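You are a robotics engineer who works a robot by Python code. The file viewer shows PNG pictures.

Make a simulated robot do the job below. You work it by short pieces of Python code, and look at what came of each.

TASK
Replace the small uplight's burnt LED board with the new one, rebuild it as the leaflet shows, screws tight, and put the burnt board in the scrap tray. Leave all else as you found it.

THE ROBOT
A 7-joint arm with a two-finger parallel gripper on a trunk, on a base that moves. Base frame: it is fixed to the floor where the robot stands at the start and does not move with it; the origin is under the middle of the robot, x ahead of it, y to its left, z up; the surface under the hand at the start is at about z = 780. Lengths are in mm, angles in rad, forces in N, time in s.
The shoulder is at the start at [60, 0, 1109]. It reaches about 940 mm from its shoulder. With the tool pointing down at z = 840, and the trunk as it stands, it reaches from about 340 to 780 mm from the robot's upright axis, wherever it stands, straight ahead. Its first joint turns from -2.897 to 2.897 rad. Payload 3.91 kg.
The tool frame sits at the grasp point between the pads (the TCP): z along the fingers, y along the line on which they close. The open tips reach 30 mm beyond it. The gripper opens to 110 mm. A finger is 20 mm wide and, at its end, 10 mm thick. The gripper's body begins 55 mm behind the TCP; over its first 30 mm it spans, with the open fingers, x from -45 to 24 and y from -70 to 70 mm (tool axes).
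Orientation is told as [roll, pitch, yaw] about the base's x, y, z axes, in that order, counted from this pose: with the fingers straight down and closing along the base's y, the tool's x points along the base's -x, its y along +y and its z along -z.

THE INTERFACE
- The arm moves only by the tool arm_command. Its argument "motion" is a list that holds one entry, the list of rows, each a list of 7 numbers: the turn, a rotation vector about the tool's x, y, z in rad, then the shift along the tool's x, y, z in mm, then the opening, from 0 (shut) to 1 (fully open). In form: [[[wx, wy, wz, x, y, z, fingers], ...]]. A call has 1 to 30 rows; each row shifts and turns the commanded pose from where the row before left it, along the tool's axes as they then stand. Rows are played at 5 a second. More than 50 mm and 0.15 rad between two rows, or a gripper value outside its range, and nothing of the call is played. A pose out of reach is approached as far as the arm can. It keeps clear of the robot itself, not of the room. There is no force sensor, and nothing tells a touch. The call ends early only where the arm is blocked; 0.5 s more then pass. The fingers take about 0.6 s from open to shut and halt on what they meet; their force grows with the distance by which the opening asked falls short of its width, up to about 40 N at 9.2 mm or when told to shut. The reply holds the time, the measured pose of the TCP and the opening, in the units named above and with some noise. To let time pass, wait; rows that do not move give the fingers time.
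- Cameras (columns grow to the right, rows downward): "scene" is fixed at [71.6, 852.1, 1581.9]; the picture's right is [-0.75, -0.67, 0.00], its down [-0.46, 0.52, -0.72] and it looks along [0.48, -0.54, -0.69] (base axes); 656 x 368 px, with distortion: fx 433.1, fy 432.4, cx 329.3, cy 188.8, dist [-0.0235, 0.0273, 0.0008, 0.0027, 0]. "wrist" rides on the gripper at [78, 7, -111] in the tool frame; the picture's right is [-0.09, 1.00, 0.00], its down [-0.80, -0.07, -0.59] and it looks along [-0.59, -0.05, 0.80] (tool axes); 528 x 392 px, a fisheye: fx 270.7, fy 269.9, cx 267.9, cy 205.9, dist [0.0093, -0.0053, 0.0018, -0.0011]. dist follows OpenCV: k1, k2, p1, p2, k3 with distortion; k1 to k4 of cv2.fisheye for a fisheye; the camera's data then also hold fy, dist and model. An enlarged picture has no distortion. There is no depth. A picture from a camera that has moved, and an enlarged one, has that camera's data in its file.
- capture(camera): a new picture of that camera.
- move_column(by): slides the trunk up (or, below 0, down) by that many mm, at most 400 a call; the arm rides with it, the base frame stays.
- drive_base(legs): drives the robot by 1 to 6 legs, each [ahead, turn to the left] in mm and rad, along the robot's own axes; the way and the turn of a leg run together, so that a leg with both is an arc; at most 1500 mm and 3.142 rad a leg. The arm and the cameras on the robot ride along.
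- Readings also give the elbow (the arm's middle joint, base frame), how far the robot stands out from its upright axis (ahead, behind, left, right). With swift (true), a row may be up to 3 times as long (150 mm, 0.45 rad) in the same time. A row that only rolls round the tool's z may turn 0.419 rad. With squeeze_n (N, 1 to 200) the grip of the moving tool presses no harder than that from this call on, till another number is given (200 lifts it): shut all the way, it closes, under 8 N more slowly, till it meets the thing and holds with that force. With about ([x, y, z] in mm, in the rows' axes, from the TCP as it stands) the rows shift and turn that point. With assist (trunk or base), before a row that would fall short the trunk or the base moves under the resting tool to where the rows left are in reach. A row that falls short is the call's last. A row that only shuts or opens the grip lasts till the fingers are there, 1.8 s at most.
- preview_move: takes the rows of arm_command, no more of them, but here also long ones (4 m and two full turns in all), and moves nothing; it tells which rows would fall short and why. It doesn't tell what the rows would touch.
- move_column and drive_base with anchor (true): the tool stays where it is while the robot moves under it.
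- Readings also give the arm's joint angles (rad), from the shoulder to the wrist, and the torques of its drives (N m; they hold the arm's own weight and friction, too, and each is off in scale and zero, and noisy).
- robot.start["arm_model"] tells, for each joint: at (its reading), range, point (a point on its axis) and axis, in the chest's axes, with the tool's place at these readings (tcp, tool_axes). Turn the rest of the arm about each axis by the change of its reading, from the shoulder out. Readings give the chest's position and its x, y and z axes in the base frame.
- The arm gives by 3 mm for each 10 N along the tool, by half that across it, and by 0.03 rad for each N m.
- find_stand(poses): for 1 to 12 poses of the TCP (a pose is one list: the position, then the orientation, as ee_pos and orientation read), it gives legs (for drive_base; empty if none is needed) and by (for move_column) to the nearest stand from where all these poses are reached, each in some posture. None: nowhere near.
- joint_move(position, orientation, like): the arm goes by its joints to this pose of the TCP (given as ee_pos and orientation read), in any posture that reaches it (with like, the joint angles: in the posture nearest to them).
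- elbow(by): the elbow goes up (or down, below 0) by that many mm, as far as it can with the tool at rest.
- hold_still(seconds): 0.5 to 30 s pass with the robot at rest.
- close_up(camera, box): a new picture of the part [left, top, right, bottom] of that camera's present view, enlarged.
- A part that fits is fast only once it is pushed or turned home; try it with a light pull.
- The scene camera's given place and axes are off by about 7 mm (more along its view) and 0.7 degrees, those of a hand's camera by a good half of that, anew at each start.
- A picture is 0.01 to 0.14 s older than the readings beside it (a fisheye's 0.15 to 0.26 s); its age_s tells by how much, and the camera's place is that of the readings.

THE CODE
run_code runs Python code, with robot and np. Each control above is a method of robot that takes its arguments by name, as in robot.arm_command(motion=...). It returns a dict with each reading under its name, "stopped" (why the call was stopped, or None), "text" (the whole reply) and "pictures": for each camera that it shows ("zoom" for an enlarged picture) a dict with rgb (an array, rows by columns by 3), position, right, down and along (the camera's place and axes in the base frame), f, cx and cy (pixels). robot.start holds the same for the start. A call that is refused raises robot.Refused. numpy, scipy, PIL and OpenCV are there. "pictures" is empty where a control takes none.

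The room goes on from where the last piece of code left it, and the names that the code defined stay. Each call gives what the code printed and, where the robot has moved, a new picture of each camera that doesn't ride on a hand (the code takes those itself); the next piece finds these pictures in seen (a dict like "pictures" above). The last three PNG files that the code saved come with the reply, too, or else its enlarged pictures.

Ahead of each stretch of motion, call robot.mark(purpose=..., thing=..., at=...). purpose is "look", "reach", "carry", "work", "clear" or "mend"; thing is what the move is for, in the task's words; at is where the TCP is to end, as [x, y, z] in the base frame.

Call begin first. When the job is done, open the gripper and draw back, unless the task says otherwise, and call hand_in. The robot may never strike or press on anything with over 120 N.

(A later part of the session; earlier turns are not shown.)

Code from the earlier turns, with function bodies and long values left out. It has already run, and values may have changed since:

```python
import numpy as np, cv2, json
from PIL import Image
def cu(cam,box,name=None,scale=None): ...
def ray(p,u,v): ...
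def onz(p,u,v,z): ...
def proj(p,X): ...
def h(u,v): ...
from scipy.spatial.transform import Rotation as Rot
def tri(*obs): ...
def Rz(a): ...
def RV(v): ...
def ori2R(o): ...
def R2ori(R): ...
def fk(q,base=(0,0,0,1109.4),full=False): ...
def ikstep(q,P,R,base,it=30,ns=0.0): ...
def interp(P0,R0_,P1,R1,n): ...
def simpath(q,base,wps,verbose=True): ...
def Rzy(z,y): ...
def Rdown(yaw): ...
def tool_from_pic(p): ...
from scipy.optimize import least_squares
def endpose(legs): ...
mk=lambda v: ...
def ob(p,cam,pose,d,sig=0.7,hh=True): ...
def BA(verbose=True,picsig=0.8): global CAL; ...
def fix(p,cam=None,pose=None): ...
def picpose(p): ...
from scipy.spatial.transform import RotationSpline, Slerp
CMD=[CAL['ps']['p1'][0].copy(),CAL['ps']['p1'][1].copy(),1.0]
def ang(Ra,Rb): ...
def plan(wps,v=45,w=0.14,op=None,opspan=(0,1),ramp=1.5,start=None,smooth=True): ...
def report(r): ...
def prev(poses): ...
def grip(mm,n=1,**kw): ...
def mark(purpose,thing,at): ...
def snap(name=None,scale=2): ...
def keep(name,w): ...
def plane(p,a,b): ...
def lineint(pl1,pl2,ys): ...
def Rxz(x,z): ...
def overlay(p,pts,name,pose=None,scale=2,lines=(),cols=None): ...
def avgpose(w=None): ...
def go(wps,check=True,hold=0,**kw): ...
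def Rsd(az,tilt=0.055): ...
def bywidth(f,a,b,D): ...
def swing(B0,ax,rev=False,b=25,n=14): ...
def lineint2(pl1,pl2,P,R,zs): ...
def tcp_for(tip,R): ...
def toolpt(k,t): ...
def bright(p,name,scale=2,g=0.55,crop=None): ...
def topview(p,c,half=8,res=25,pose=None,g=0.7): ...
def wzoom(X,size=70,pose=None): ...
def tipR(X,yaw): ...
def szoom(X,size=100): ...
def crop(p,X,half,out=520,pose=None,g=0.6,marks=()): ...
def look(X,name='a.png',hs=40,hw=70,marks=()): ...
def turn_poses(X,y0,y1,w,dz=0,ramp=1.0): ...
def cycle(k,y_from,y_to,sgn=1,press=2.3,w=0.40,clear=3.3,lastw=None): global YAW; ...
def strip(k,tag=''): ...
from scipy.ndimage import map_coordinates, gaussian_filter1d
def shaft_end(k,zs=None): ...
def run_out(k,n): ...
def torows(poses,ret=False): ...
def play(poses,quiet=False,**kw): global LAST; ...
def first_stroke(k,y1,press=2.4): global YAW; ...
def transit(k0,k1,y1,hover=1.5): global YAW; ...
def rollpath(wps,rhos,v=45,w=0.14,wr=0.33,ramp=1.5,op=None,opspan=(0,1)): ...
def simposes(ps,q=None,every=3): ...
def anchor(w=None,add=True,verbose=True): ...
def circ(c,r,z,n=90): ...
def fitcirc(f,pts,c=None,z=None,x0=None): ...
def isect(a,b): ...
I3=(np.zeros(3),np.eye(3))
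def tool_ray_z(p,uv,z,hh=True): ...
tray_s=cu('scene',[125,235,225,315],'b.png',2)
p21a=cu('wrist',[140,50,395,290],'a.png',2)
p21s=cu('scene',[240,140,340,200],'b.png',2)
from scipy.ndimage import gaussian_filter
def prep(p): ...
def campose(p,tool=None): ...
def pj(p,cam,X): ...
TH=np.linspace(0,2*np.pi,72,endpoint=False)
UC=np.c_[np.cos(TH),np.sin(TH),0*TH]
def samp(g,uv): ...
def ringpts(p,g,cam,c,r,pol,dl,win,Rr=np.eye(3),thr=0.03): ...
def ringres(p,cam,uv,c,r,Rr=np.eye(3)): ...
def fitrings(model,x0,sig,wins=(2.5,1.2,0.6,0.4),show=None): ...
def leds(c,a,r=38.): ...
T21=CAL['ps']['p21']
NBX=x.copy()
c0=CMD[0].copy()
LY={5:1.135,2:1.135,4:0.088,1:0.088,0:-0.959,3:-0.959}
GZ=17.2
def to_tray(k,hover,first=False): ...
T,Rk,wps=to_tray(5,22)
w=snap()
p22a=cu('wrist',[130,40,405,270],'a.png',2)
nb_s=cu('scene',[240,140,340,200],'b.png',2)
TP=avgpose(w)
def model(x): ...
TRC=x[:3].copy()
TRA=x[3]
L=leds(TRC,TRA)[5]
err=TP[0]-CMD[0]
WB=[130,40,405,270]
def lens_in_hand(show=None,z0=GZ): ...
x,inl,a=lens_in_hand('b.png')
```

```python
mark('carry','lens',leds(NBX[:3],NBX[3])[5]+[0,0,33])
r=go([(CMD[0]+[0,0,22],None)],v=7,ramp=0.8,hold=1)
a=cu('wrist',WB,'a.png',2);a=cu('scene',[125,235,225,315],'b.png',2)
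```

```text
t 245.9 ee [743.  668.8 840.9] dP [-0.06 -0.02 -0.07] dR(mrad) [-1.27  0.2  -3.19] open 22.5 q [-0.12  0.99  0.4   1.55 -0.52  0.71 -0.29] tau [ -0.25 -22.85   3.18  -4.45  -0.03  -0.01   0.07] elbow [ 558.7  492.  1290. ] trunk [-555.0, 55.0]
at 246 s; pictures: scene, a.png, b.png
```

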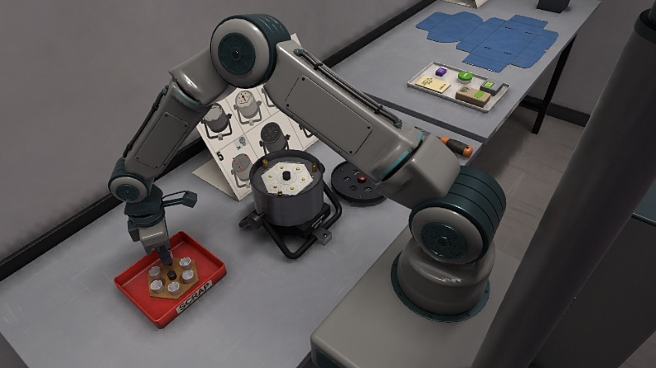

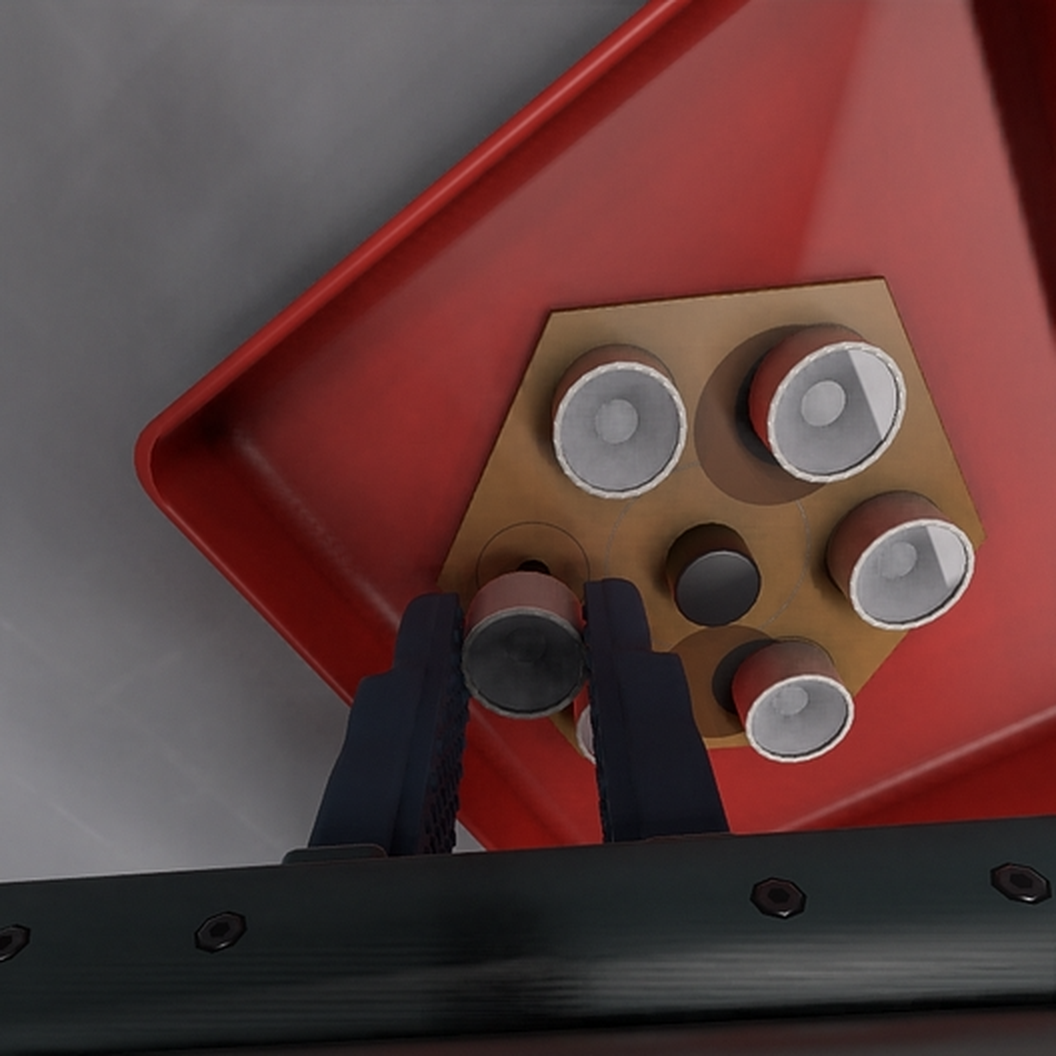

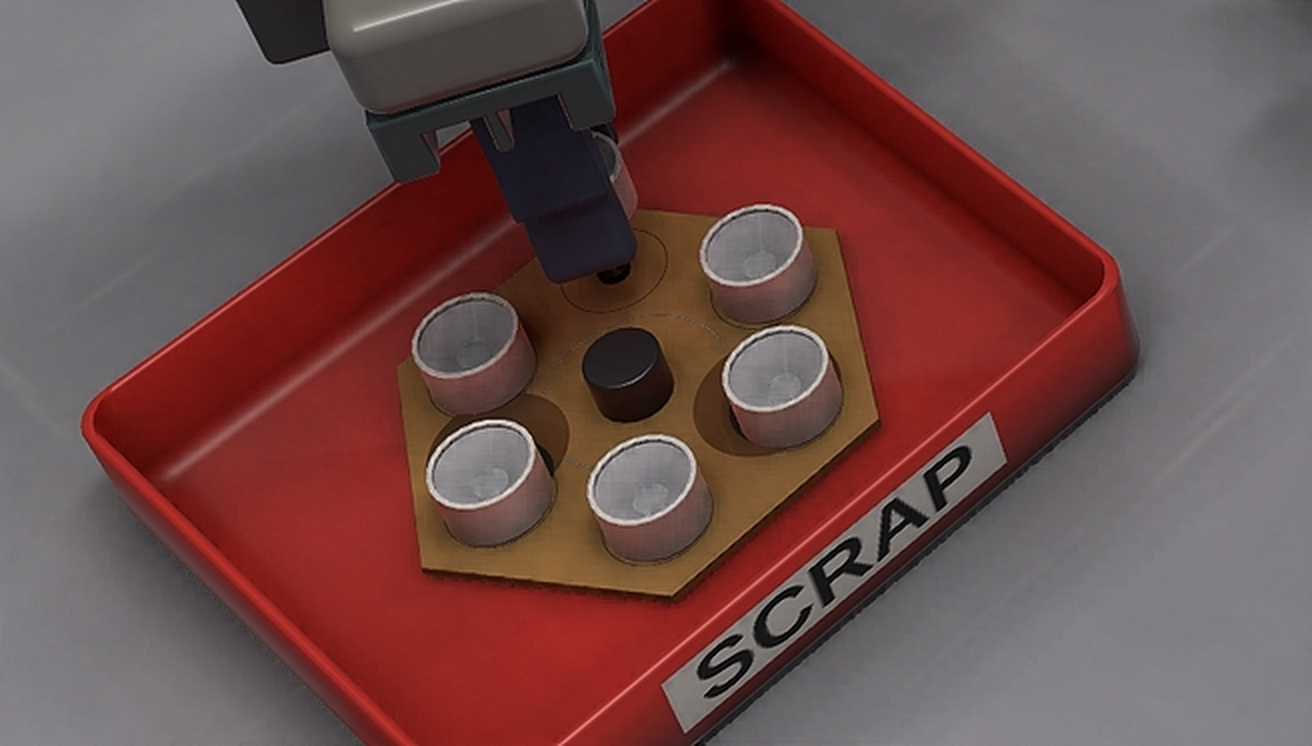

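```python
def model(x): return [(nb_s,campose(nb_s),c,x[3],-1,0.7) for c in leds([x[0],x[1],NBX[2]],x[2],NBX[5])]+[(nb_s,campose(nb_s),np.array([x[0],x[1],NBX[2]]),x[4],-1,0.7)]
x,inl=fitrings(model,[NBX[0],NBX[1],NBX[3],12.46,22],[2,2,.05,.5,3]);print(x,inl,NBX);RC=x[4]
LED=leds(NBX[:3],NBX[3],NBX[5]);LH=16.2;PLACED={}
def to_board(k,lens,bias=(0,0,0),hover=5.5,lifted=False):
    Rk=CMD[1];T=LED[k]+[0,0,LH]-Rk@lens-np.array(bias);c0=CMD[0].copy()
    mark('carry','lens',T)
    wps=([] if lifted else [(c0+[0,0,22],None)])+[(np.r_[(c0+(T-c0)*0.05)[:2],900],None),(np.r_[(c0+(T-c0)*0.45)[:2],990],None),(np.r_[(c0+(T-c0)*0.88)[:2],998],None),(T+[0,0,25],None)]
    ps=plan(wps,v=42,ramp=1.5);ps+=plan([(T+[0,0,hover],None)],v=9,ramp=0.5,start=ps[-1])
    return play(ps+[ps[-1]]*2)
def measure_lens(k,show='a.png',z0=16.4):
    w=snap();T0=avgpose(w);a=cu('wrist',WB)
    lens,li,_=lens_in_hand(z0=z0)
    def tool(x): return (T0[0]+x[:3],RV(x[3:6]/1000)@T0[1])
    def model(x):
        cam=campose(a,tool(x));M=[(a,cam,NBX[:3],RC,-1,0.5)]
        for j in range(6): M.append((a,cam,PLACED[j],11.38,1,0.9) if j in PLACED else (a,cam,LED[j],12.46,-1,0.5))
        return M
    x,inl=fitrings(model,np.zeros(6),[2,2,2,2,2,2],wins=(2.5,1.2,.6,.4),show=show)
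    P,R=tool(x);top=P+R@lens;off=top-LED[k]-[0,0,LH]
    print('tool fix',x,'inl',inl,'| lens in hand',lens,li,'| OFFSET',off,'| true-cmd',P-CMD[0]);return off,a
lens,li,_=lens_in_hand();print(lens,li)
r=to_board(5,lens,bias=(0,0,1.0),lifted=True)
off,a=measure_lens(5)
```

```text
[639.03 391.47   0.61  12.45  21.85] [70, 69, 70, 69, 65, 67, 61] [638.97 391.43 923.91   0.61  12.46  38.14]
[-0.09  0.   16.25] [52]
t 249.3 ee [673.  375.5 961.9] dP [-0.43  0.42  1.04] dR(mrad) [-1.27  0.2  -3.19] open 22.5 q [ 0.56  0.53  0.5   2.05 -0.4   0.66 -0.86] tau [ -0.56 -15.78   1.75  -4.84  -0.07  -0.02   0.1 ] elbow [ 434.7  325.2 1424.3] trunk [-555.0, 55.0] 
tool fix [ 0.51 -0.07  0.58 -2.71  0.25  0.8 ] inl [54, 23, 69, 72, 72, 72, 35] | lens in hand [ 3.26  1.03 10.03] [35] | OFFSET [-2.43 -2.54 12.68] | true-cmd [-0.07  0.1   1.95]
at 249 s; pictures: scene, a.png
```

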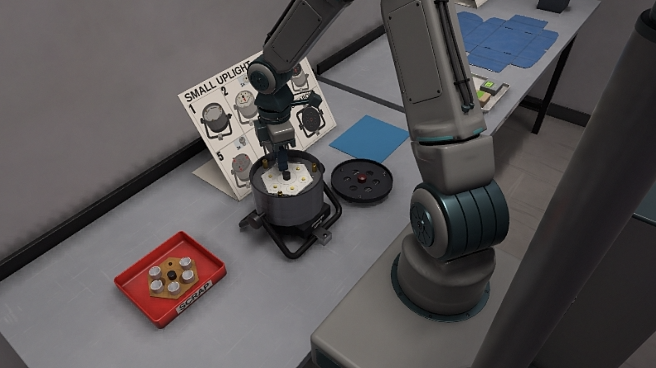

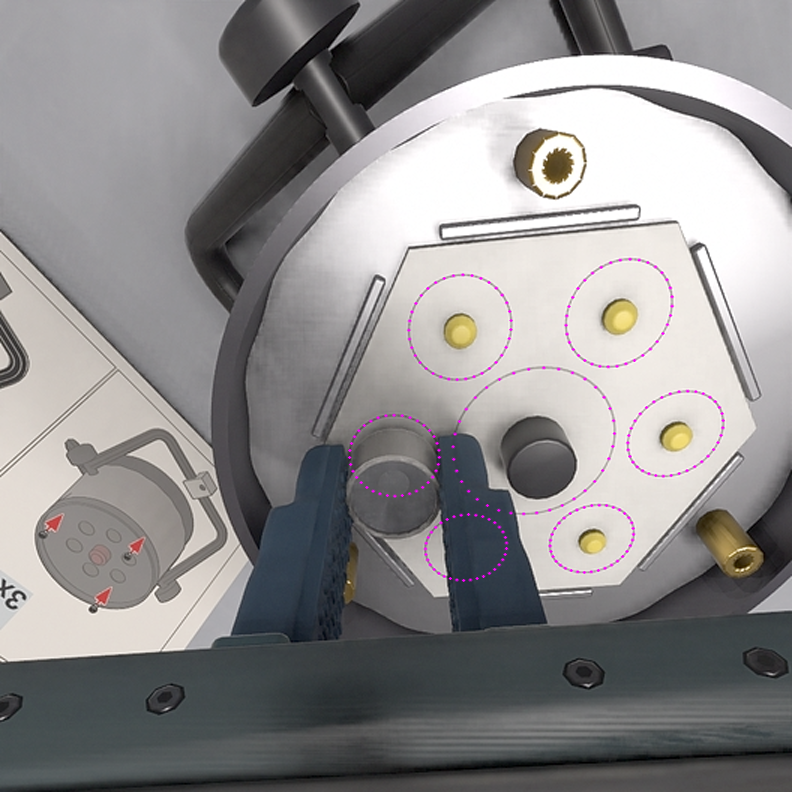

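```python
def measure_lens(k,lens,show='a.png'):
    w=snap();T0=avgpose(w);a=cu('wrist',WB);z=cu('wrist',[205,110,330,235])
    def tool(x): return (T0[0]+x[:3],RV(x[3:6]/1000)@T0[1])
    def model(x):
        cam=campose(a,tool(x));M=[(a,cam,NBX[:3],RC,-1,0.5)]
        for j in range(6):
            if j!=k: M.append((a,cam,PLACED[j],11.38,1,0.9) if j in PLACED else (a,cam,LED[j],12.46,-1,0.5))
        return M
    x,inl=fitrings(model,np.zeros(6),[2,2,2,2,2,2],wins=(2.5,1.2,.6,.4),show=show)
    P,R=tool(x);top=P+R@lens;off=top-LED[k]-[0,0,LH]
    im=cv2.resize(z['rgb'],None,fx=1.5,fy=1.5,interpolation=cv2.INTER_CUBIC)
    for cam,c,rr,col in ((campose(z,I3),lens,11.38,(255,0,255)),(campose(z,(P,R)),LED[k],12.46,(0,255,0))):
        for u,v in pj(z,cam,c+UC[::2]*rr): cv2.circle(im,(int(round((u+.5)*1.5-.5)),int(round((v+.5)*1.5-.5))),1,col,-1)
    A=np.array(Image.open(show));Image.fromarray(np.hstack([A,im])).save(show)
    print('tool fix',x,'inl',inl,'| OFFSET',off,'| true-cmd',P-CMD[0]);return off
def seat_z(k,lens): return LED[k][2]+LH+lens[2]
c0=CMD[0].copy();T=np.r_[c0[:2],seat_z(5,lens)-1.3]
r=go([(T,None)],v=3,ramp=0.5,hold=2)
off=measure_lens(5,lens)
```

```text
t 250.4 ee [674.1 375.5 955. ] dP [ 0.67  0.42 -0.06] dR(mrad) [-1.27  0.2  -3.19] open 22.5 q [ 0.56  0.54  0.49  2.05 -0.41  0.65 -0.85] tau [ -0.1  -16.35   1.7   -4.16  -0.04   0.03   0.03] elbow [ 436.   325.6 1417.1] trunk [-555.0, 55.0] 
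tool fix [-0.19 -0.5   0.85 -4.2  -0.9  -0.1 ] inl [52, 23, 71, 72, 72, 72] | OFFSET [ 0.12 -0.45  0.17] | true-cmd [ 0.1  -0.36  1.47]
at 250 s; pictures: scene, a.png
```

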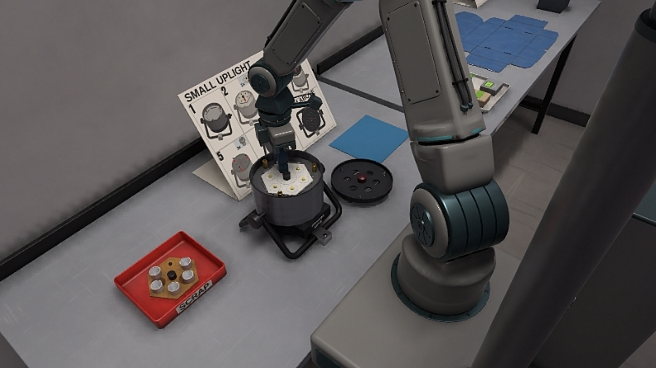

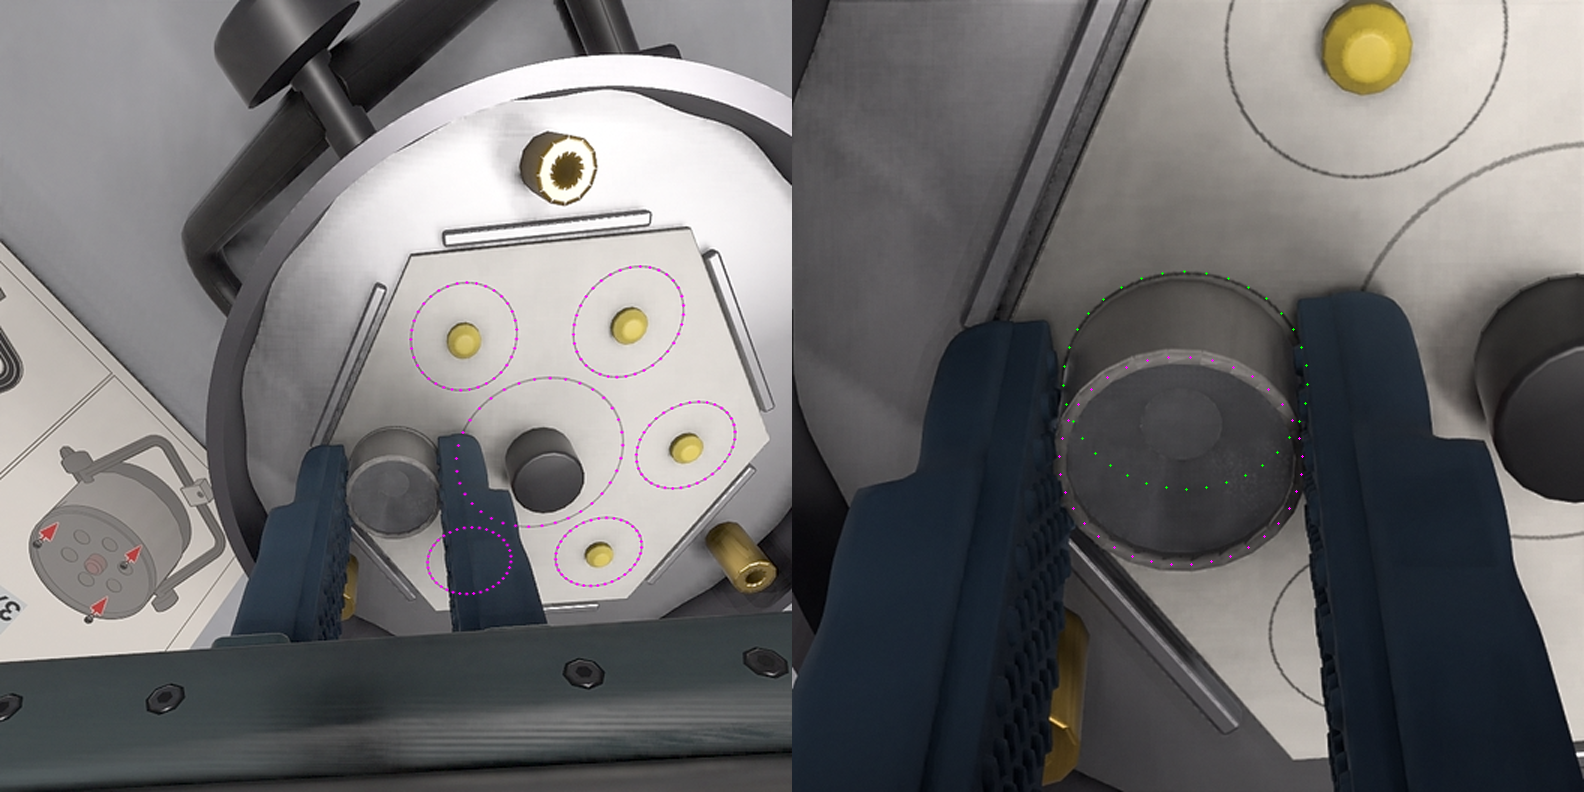

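```python
def release_lens():
    c0=CMD[0].copy();mark('clear','lens',c0+[0,0,24])
    return [(c0+[0,0,0.6],CMD[1],26/110),(c0+[0,0,1.0],CMD[1],30/110),(c0+[0,0,1.2],CMD[1],30/110),(c0+[0,0,8],CMD[1],30/110)]
TB=np.array([-0.4,0.2,0.5])
def fetch(k,prevk):
    global lens
    play(release_lens(),quiet=True)
    L=leds(TRC,TRA)[k];Rk=Rdown(LY[k]);T=L+[0,0,GZ]-TB;c0=CMD[0].copy();sl=Slerp([0,1],Rot.from_matrix([CMD[1],Rk]));Rm=lambda s:sl(s).as_matrix()
    mark('reach','lens',T)
    wps=[(c0+[0,0,18],CMD[1]),(np.r_[(c0+(T-c0)*0.12)[:2],1000],Rm(.15)),(np.r_[(c0+(T-c0)*0.60)[:2],990],Rm(.6)),(np.r_[(T+(c0-T)*0.04)[:2],895],Rk),(T+[0,0,24],Rk)]
    ps=plan(wps,op=31);ps+=plan([(T,None)],v=10,ramp=0.5,start=ps[-1])
    r=play(ps+[ps[-1]]);r=grip(0,squeeze_n=10)
    lens,li,_=lens_in_hand('b.png');print('lens in hand',lens,li)
    check_placed(prevk)
def check_placed(k,show='c.png'):
    s=cu('scene',[240,140,340,200])
    def model(x): return [(s,campose(s),np.r_[x[:2],LED[k][2]+LH],11.38,1,1.0)]
    x,inl=fitrings(model,LED[k][:2],[2,2],show=show);PLACED[k]=np.r_[x,LED[k][2]+LH];print('placed',k,'offset',x-LED[k][:2],inl)
fetch(2,5)
```

```text
t 255.1 ee [673.4 701.1 818.4] dP [-0.5   0.34 -0.82] dR(mrad) [-1.81  0.85 -3.  ] open 29.9 q [-0.23  0.96  0.38  1.72 -0.59  0.58 -0.09] tau [ -0.46 -22.17   2.66  -3.8    0.02  -0.04   0.06] elbow [ 544.6  523.7 1300.6] trunk [-555.0, 55.0] 
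t 256.0 ee [673.6 701.4 818.1] dP [-0.3   0.64 -1.12] dR(mrad) [-2.66 -0.96 -3.  ] open 22.6 q [-0.23  0.96  0.38  1.72 -0.59  0.58 -0.09] tau [ -0.48 -21.33   2.99  -3.84  -0.06   0.     0.07] elbow [ 544.6  524.8 1298.3] trunk [-555.0, 55.0] 
lens in hand [-0.49  0.02 15.61] [62]
placed 5 offset [-0.43  0.21] [65]
at 256 s; pictures: scene, b.png, c.png
```

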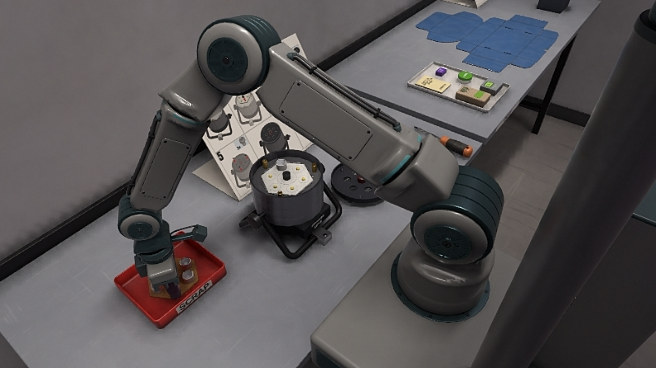

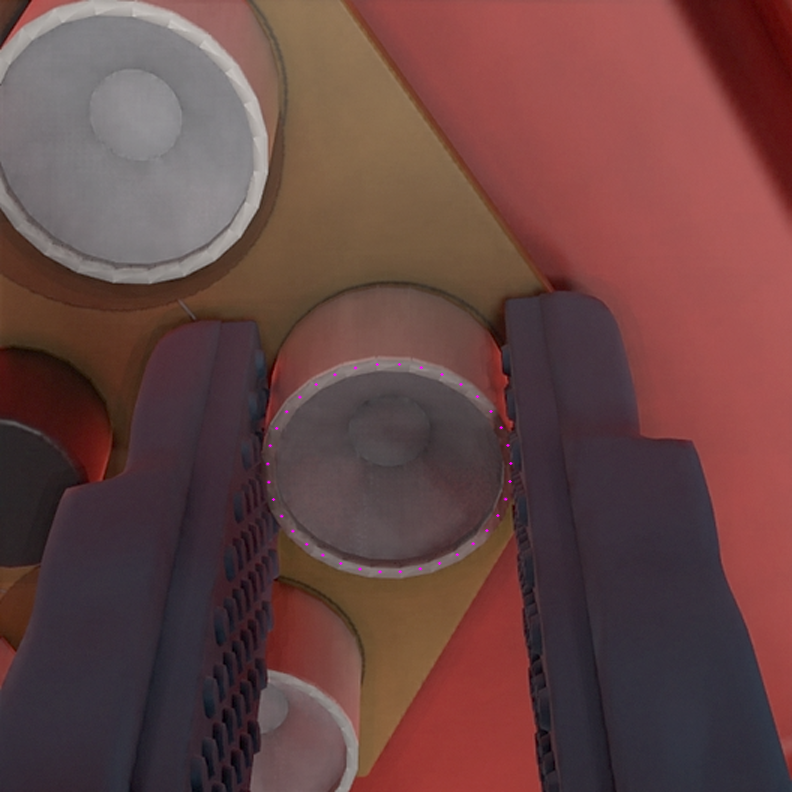

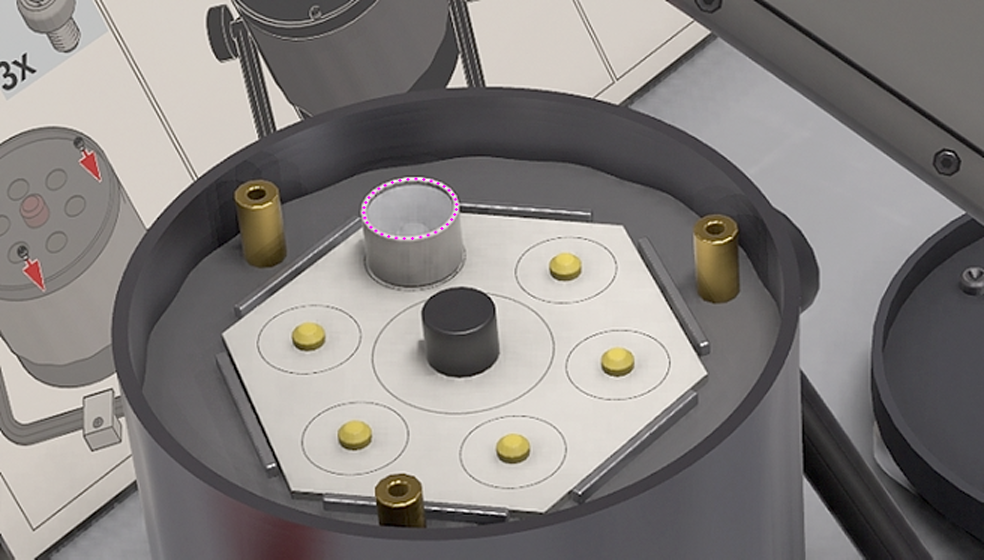

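```python
TB=np.array([-0.4,0.3,-0.4])
def place(k):
    to_board(k,lens,bias=(0,0,1.3),hover=5.8)
    off=measure_lens(k,lens,show='a.png')
    corr=-off[:2]*0.85 if np.hypot(*off[:2])>0.45 else np.zeros(2)
    c0=CMD[0].copy();T=np.r_[c0[:2]+corr,seat_z(k,lens)-1.3]
    wps=([(np.r_[T[:2],c0[2]-1.0],None)] if corr.any() else [])+[(T,None)]
    ps=sum([plan([wp],v=3,ramp=0,start=(c0 if i==0 else wps[i-1][0],CMD[1],CMD[2])) for i,wp in enumerate(wps)],[])
    play(ps+[ps[-1]]*2)
    return measure_lens(k,lens,show='b.png')
off=place(2)
```

```text
t 259.5 ee [604.1 408.3 959.6] dP [-0.18  1.06 -0.61] dR(mrad) [ 0.91 -0.42 -1.  ] open 22.7 q [ 0.56  0.41  0.54  2.28 -0.4   0.55 -0.78] tau [ -0.57 -14.02   1.72  -4.29   0.01   0.     0.06] elbow [ 401.3  344.8 1448. ] trunk [-555.0, 55.0] 
tool fix [-0.87 -0.34 -0.13 -3.74 -0.05 -1.52] inl [49, 51, 32, 72, 72, 13] | OFFSET [-0.66 -0.15  5.13] | true-cmd [-0.67 -0.11  0.64]
t 260.6 ee [604.4 408.2 954.8] dP [-0.44  0.84  0.39] dR(mrad) [ 0.06 -2.24 -3.  ] open 22.7 q [ 0.55  0.42  0.52  2.28 -0.41  0.53 -0.76] tau [ -0.5  -13.65   1.98  -4.    -0.03   0.04   0.05] elbow [ 407.4  347.1 1445.1] trunk [-555.0, 55.0] 
tool fix [-0.27 -0.4   0.26 -1.81  0.18  0.16] inl [49, 51, 36, 72, 72, 12] | OFFSET [ 0.08 -0.27 -0.15] | true-cmd [-0.51 -0.36  1.15]
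at 261 s; pictures: scene, a.png, b.png
```

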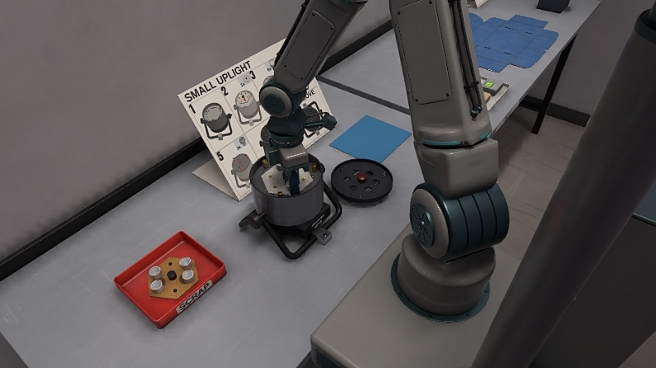

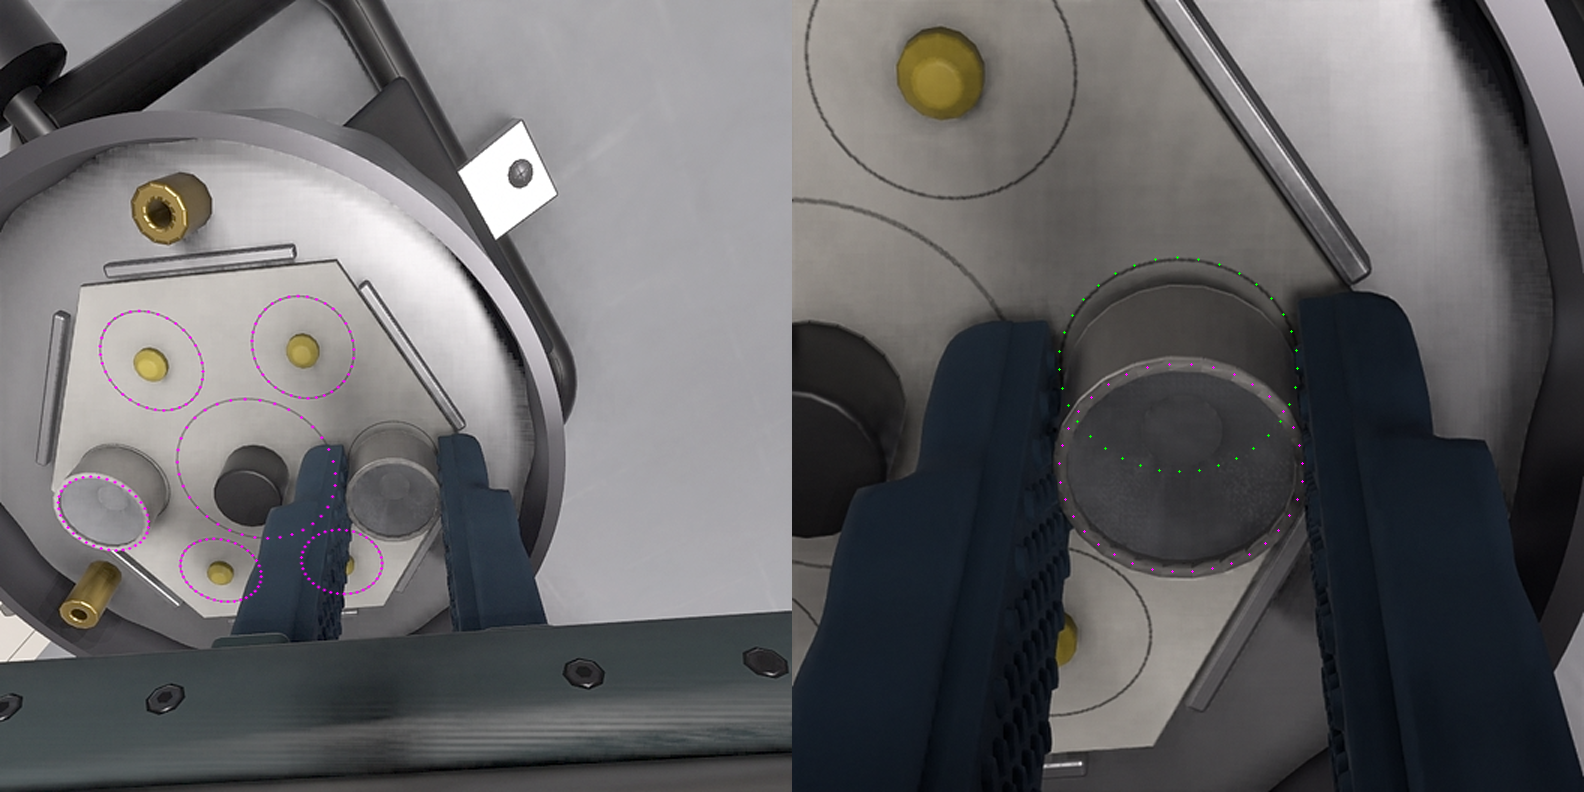

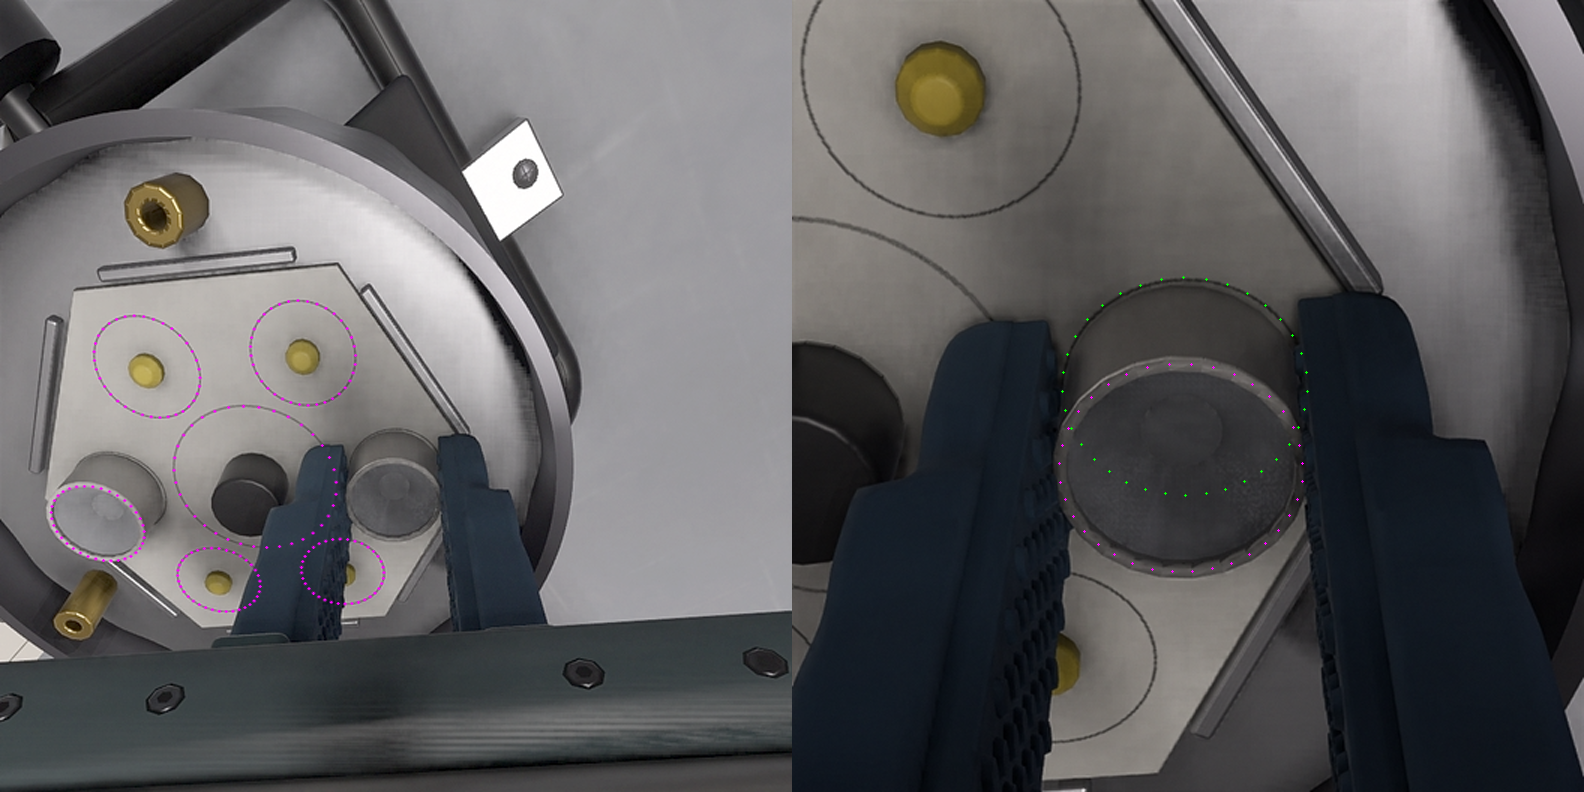

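```python
PLACED[5]=LED[5]+[0.12,-0.4,LH];PLACED[2]=LED[2]+[off[0],off[1],LH]
def check_placed(k,show='c.png'):
    s=cu('scene',[240,140,340,200])
    def model(x): return [(s,campose(s),np.r_[x[:2],LED[k][2]+LH],11.38,1,1.0)]
    x,inl=fitrings(model,LED[k][:2],[2,2],show=show);print('placed',k,'offset by scene',x-LED[k][:2],inl)
fetch(4,2)
```

```text
t 265.0 ee [711.  648.  820.6] dP [-0.63  1.27  0.48] dR(mrad) [ 2.99  0.26 -2.  ] open 29.9 q [-0.22  0.93  0.21  1.7  -0.33  0.54  0.62] tau [ -0.11 -22.19   1.53  -3.95  -0.07  -0.05   0.05] elbow [ 542.3  515.6 1305. ] trunk [-555.0, 55.0] 
t 266.0 ee [711.7 647.2 820. ] dP [ 0.07  0.47 -0.12] dR(mrad) [ 2.99  0.26 -2.  ] open 23.2 q [-0.22  0.93  0.21  1.7  -0.33  0.54  0.62] tau [ -0.14 -22.36   1.6   -4.08  -0.06   0.     0.02] elbow [ 542.3  515.6 1305. ] trunk [-555.0, 55.0] 
lens in hand [ 0.03 -0.05 18.  ] [57]
placed 2 offset by scene [-0.07  0.07] [58]
at 266 s; pictures: scene, b.png, c.png
```

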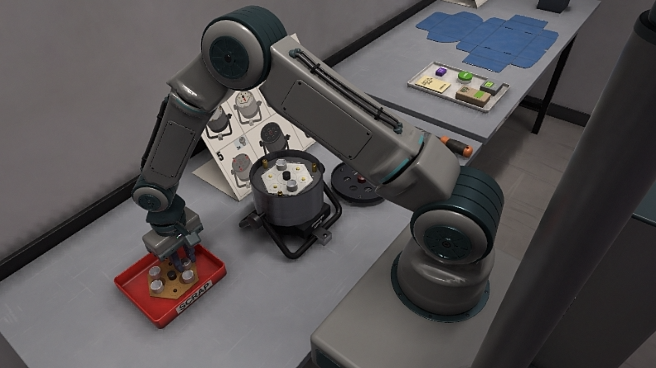

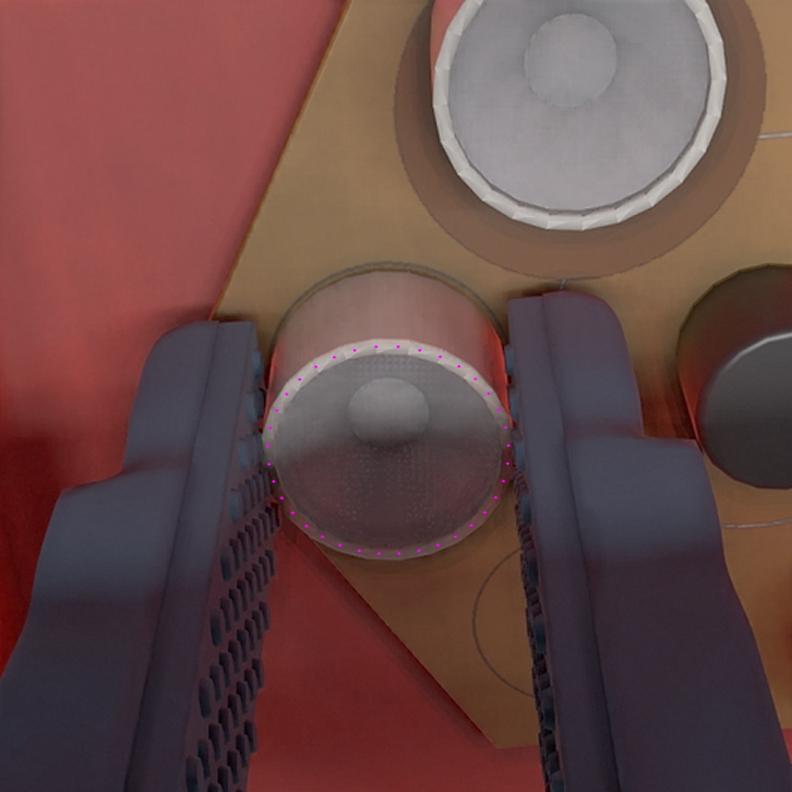

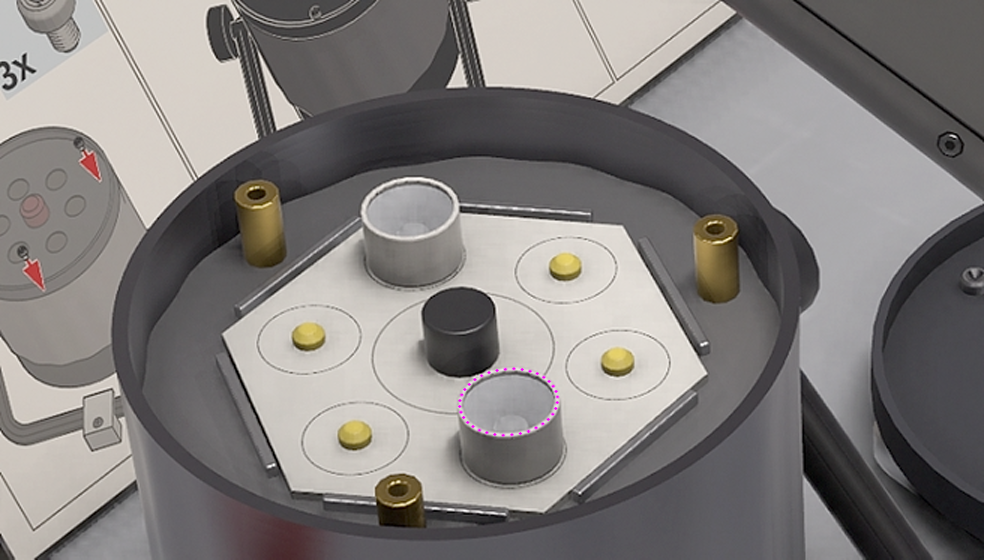

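```python
off=place(4)
```

```text
t 269.5 ee [641.2 354.5 962.1] dP [-0.96  1.02 -0.5 ] dR(mrad) [ 2.99  0.26 -0.  ] open 23.2 q [ 0.46  0.44  0.28  2.14 -0.21  0.59 -0.04] tau [  0.09 -15.2    0.84  -4.21  -0.08  -0.04   0.01] elbow [ 420.6  350.8 1440.5] trunk [-555.0, 55.0] 
tool fix [ 1.05 -1.    0.56 -1.94 -0.13 -2.18] inl [52, 71, 72, 59, 72, 5] | OFFSET [0.4  0.34 4.55] | true-cmd [0.4  0.33 0.05]
t 270.6 ee [643.3 353.7 957.3] dP [1.48 0.51 0.5 ] dR(mrad) [ 2.99  0.26 -2.  ] open 23.2 q [ 0.45  0.45  0.27  2.14 -0.21  0.58 -0.04] tau [ -0.06 -15.36   0.76  -4.43  -0.02   0.07   0.03] elbow [ 420.4  348.5 1437.2] trunk [-555.0, 55.0] 
tool fix [ 0.25 -0.27  0.4  -3.19  0.42 -1.15] inl [52, 72, 69, 61, 72, 0] | OFFSET [ 0.24 -0.2   0.09] | true-cmd [0.59 0.09 1.39]
at 271 s; pictures: scene, a.png, b.png
```

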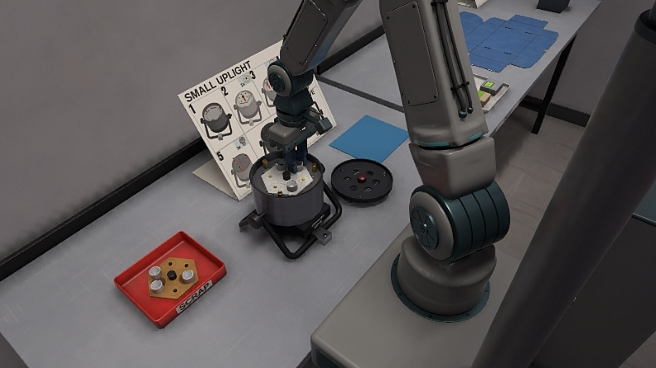

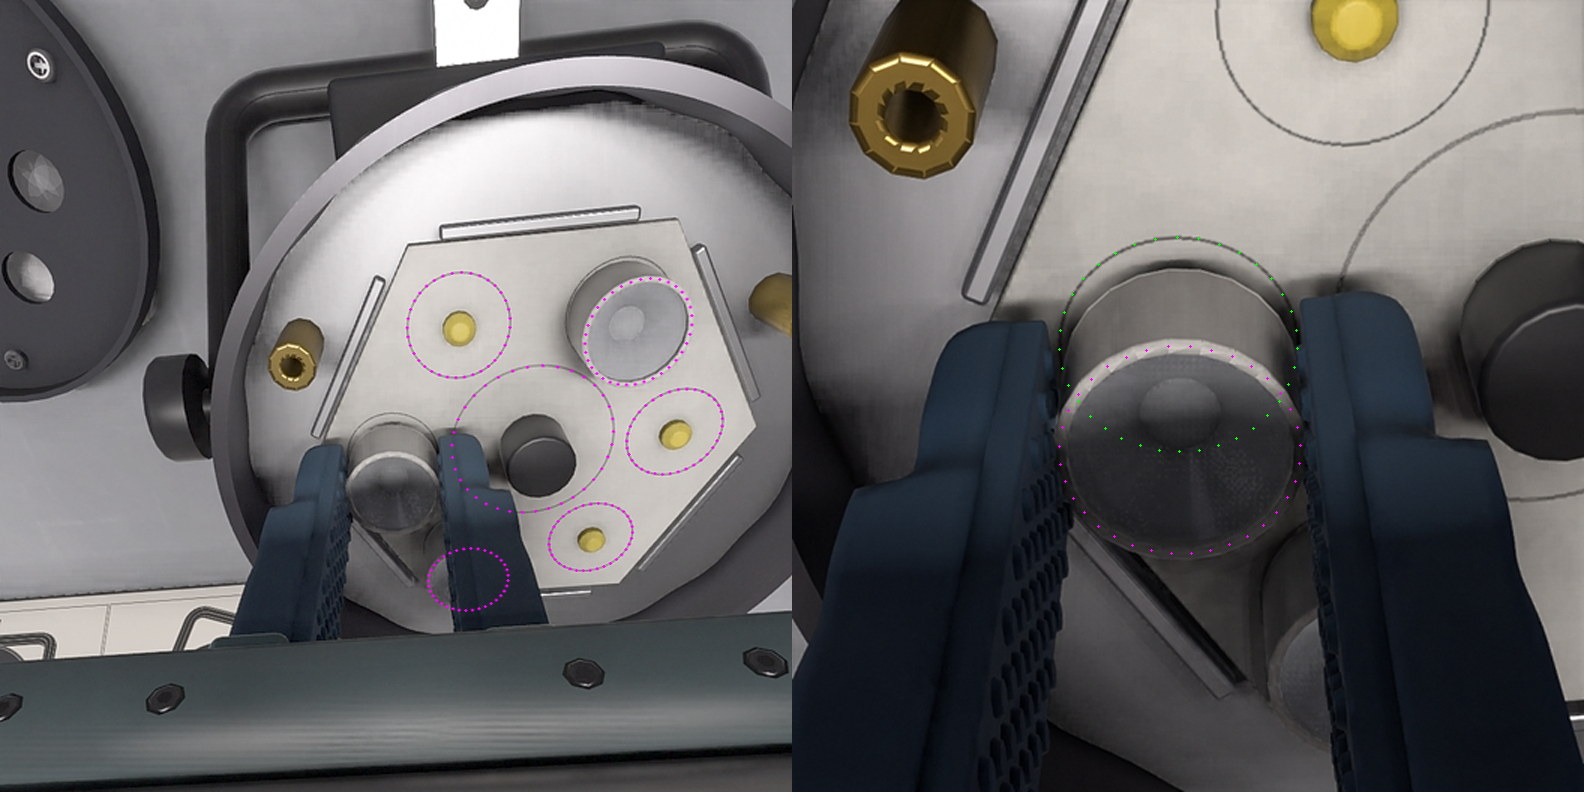

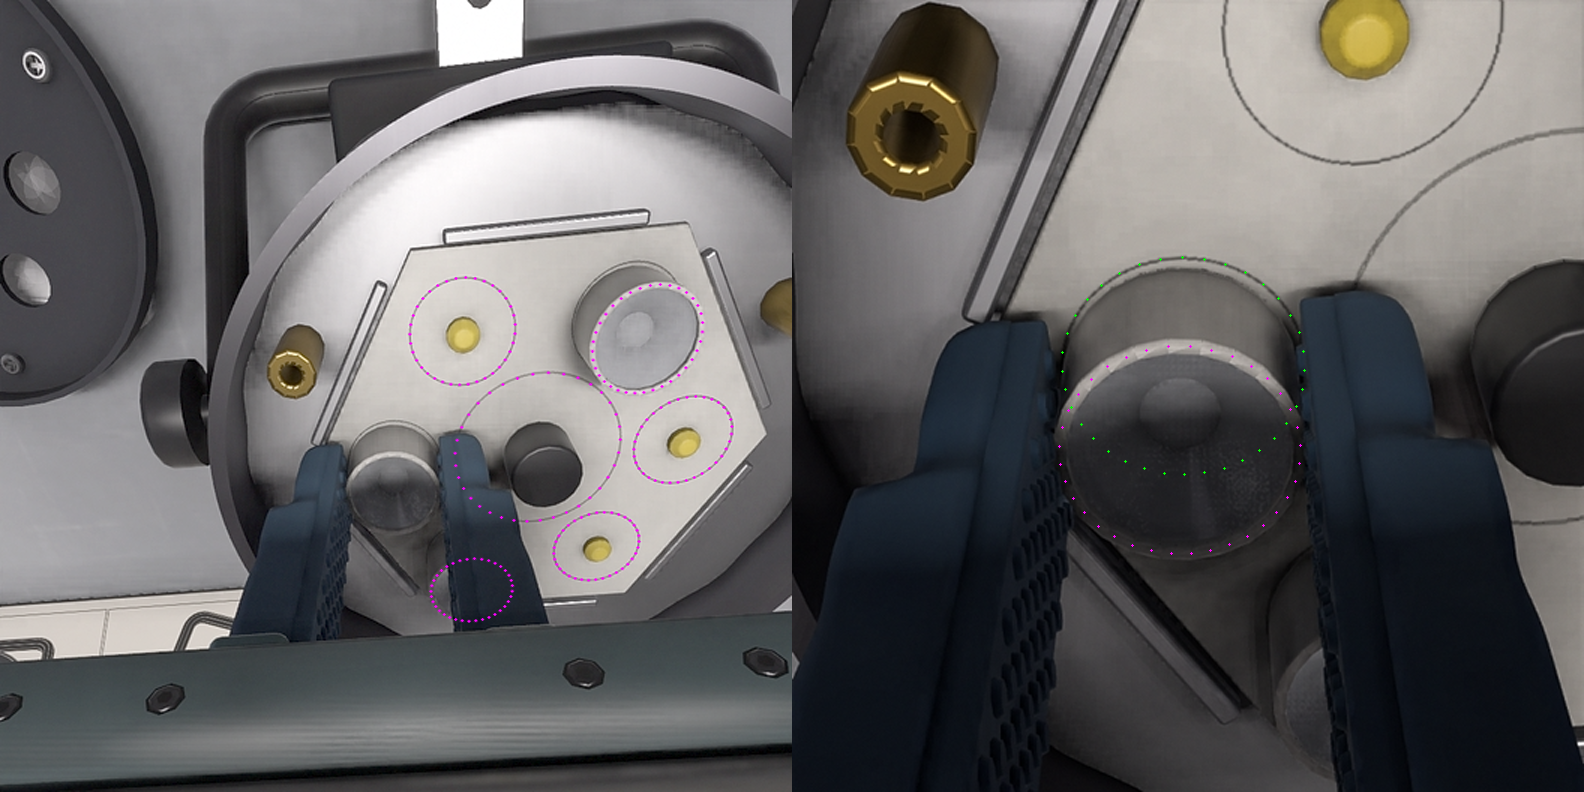

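```python
PLACED[4]=LED[4]+[off[0],off[1],LH]
fetch(1,4)
```

```text
t 275.7 ee [706.9 722.4 819.4] dP [ 1.86 -0.04 -0.72] dR(mrad) [ 2.17 -1.82 -2.  ] open 30.4 q [-0.35  0.98  0.23  1.57 -0.33  0.62  0.73] tau [ -0.72 -22.34   1.66  -4.93  -0.05   0.06   0.07] elbow [ 536.5  558.5 1291.1] trunk [-555.0, 55.0] 
t 276.7 ee [707.  722.9 819. ] dP [ 1.96  0.46 -1.12] dR(mrad) [ 1.99  0.17 -2.  ] open 23.6 q [-0.35  0.99  0.23  1.57 -0.33  0.62  0.73] tau [ -0.28 -22.91   1.82  -4.39   0.02  -0.03   0.03] elbow [ 538.   559.7 1287.8] trunk [-555.0, 55.0] 
lens in hand [ 0.66 -0.03 17.64] [59]
placed 4 offset by scene [-0.06  0.09] [69]
at 277 s; pictures: scene, b.png, c.png
```

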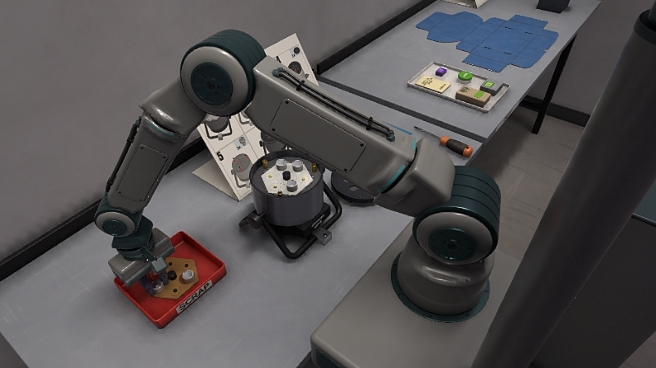

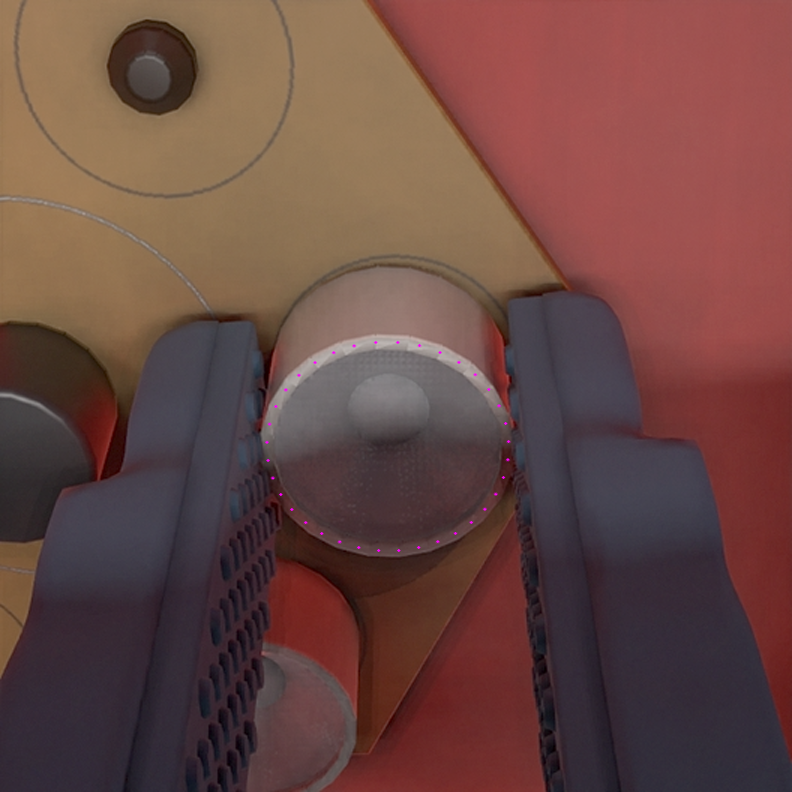

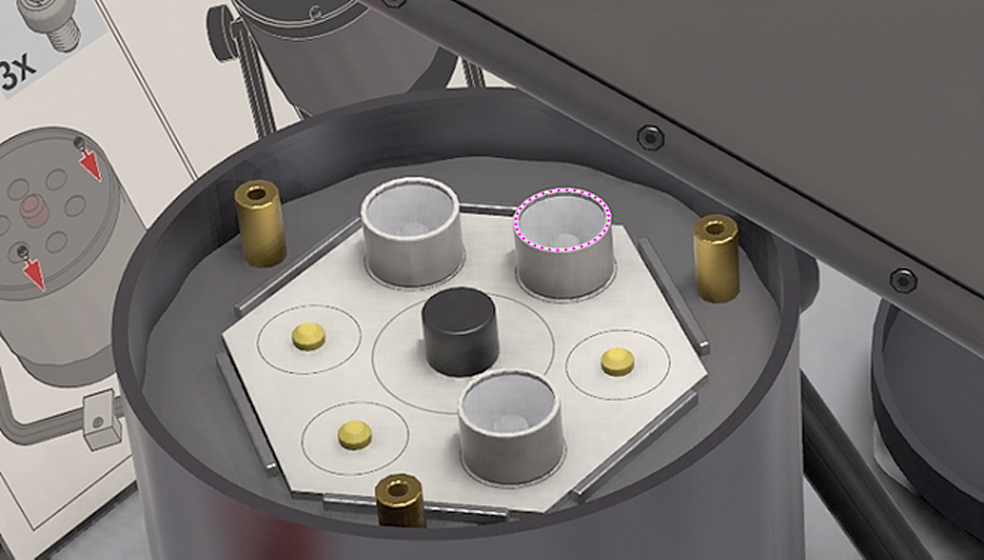

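```python
off=place(1)
```

```text
t 280.3 ee [635.4 429.3 961.7] dP [-1.05 -0.22 -0.55] dR(mrad) [ 2.17 -1.82 -2.  ] open 23.6 q [ 0.28  0.42  0.28  2.17 -0.21  0.57  0.14] tau [  0.21 -15.43   0.89  -4.51  -0.05  -0.05   0.01] elbow [ 421.3  382.8 1441.4] trunk [-555.0, 55.0] 
tool fix [ 0.39  0.63  1.76 12.4  -1.56  3.93] inl [36, 7, 65, 72, 57, 57] | OFFSET [-0.25 -0.01  6.41] | true-cmd [-0.31 -0.27  1.92]
t 281.2 ee [637.  429.2 957.2] dP [ 0.55 -0.32  0.75] dR(mrad) [ 2.17 -1.82  0.  ] open 23.6 q [ 0.27  0.43  0.28  2.18 -0.22  0.56  0.15] tau [ -0.84 -13.71   0.78  -3.97  -0.08   0.07   0.11] elbow [ 424.5  383.5 1438.3] trunk [-555.0, 55.0] 
tool fix [-0.76 -0.17  1.37 11.18 -2.89  2.6 ] inl [33, 6, 70, 72, 59, 55] | OFFSET [-0.62 -0.01  1.18] | true-cmd [-0.7  -0.25  2.49]
at 281 s; pictures: scene, a.png, b.png
```

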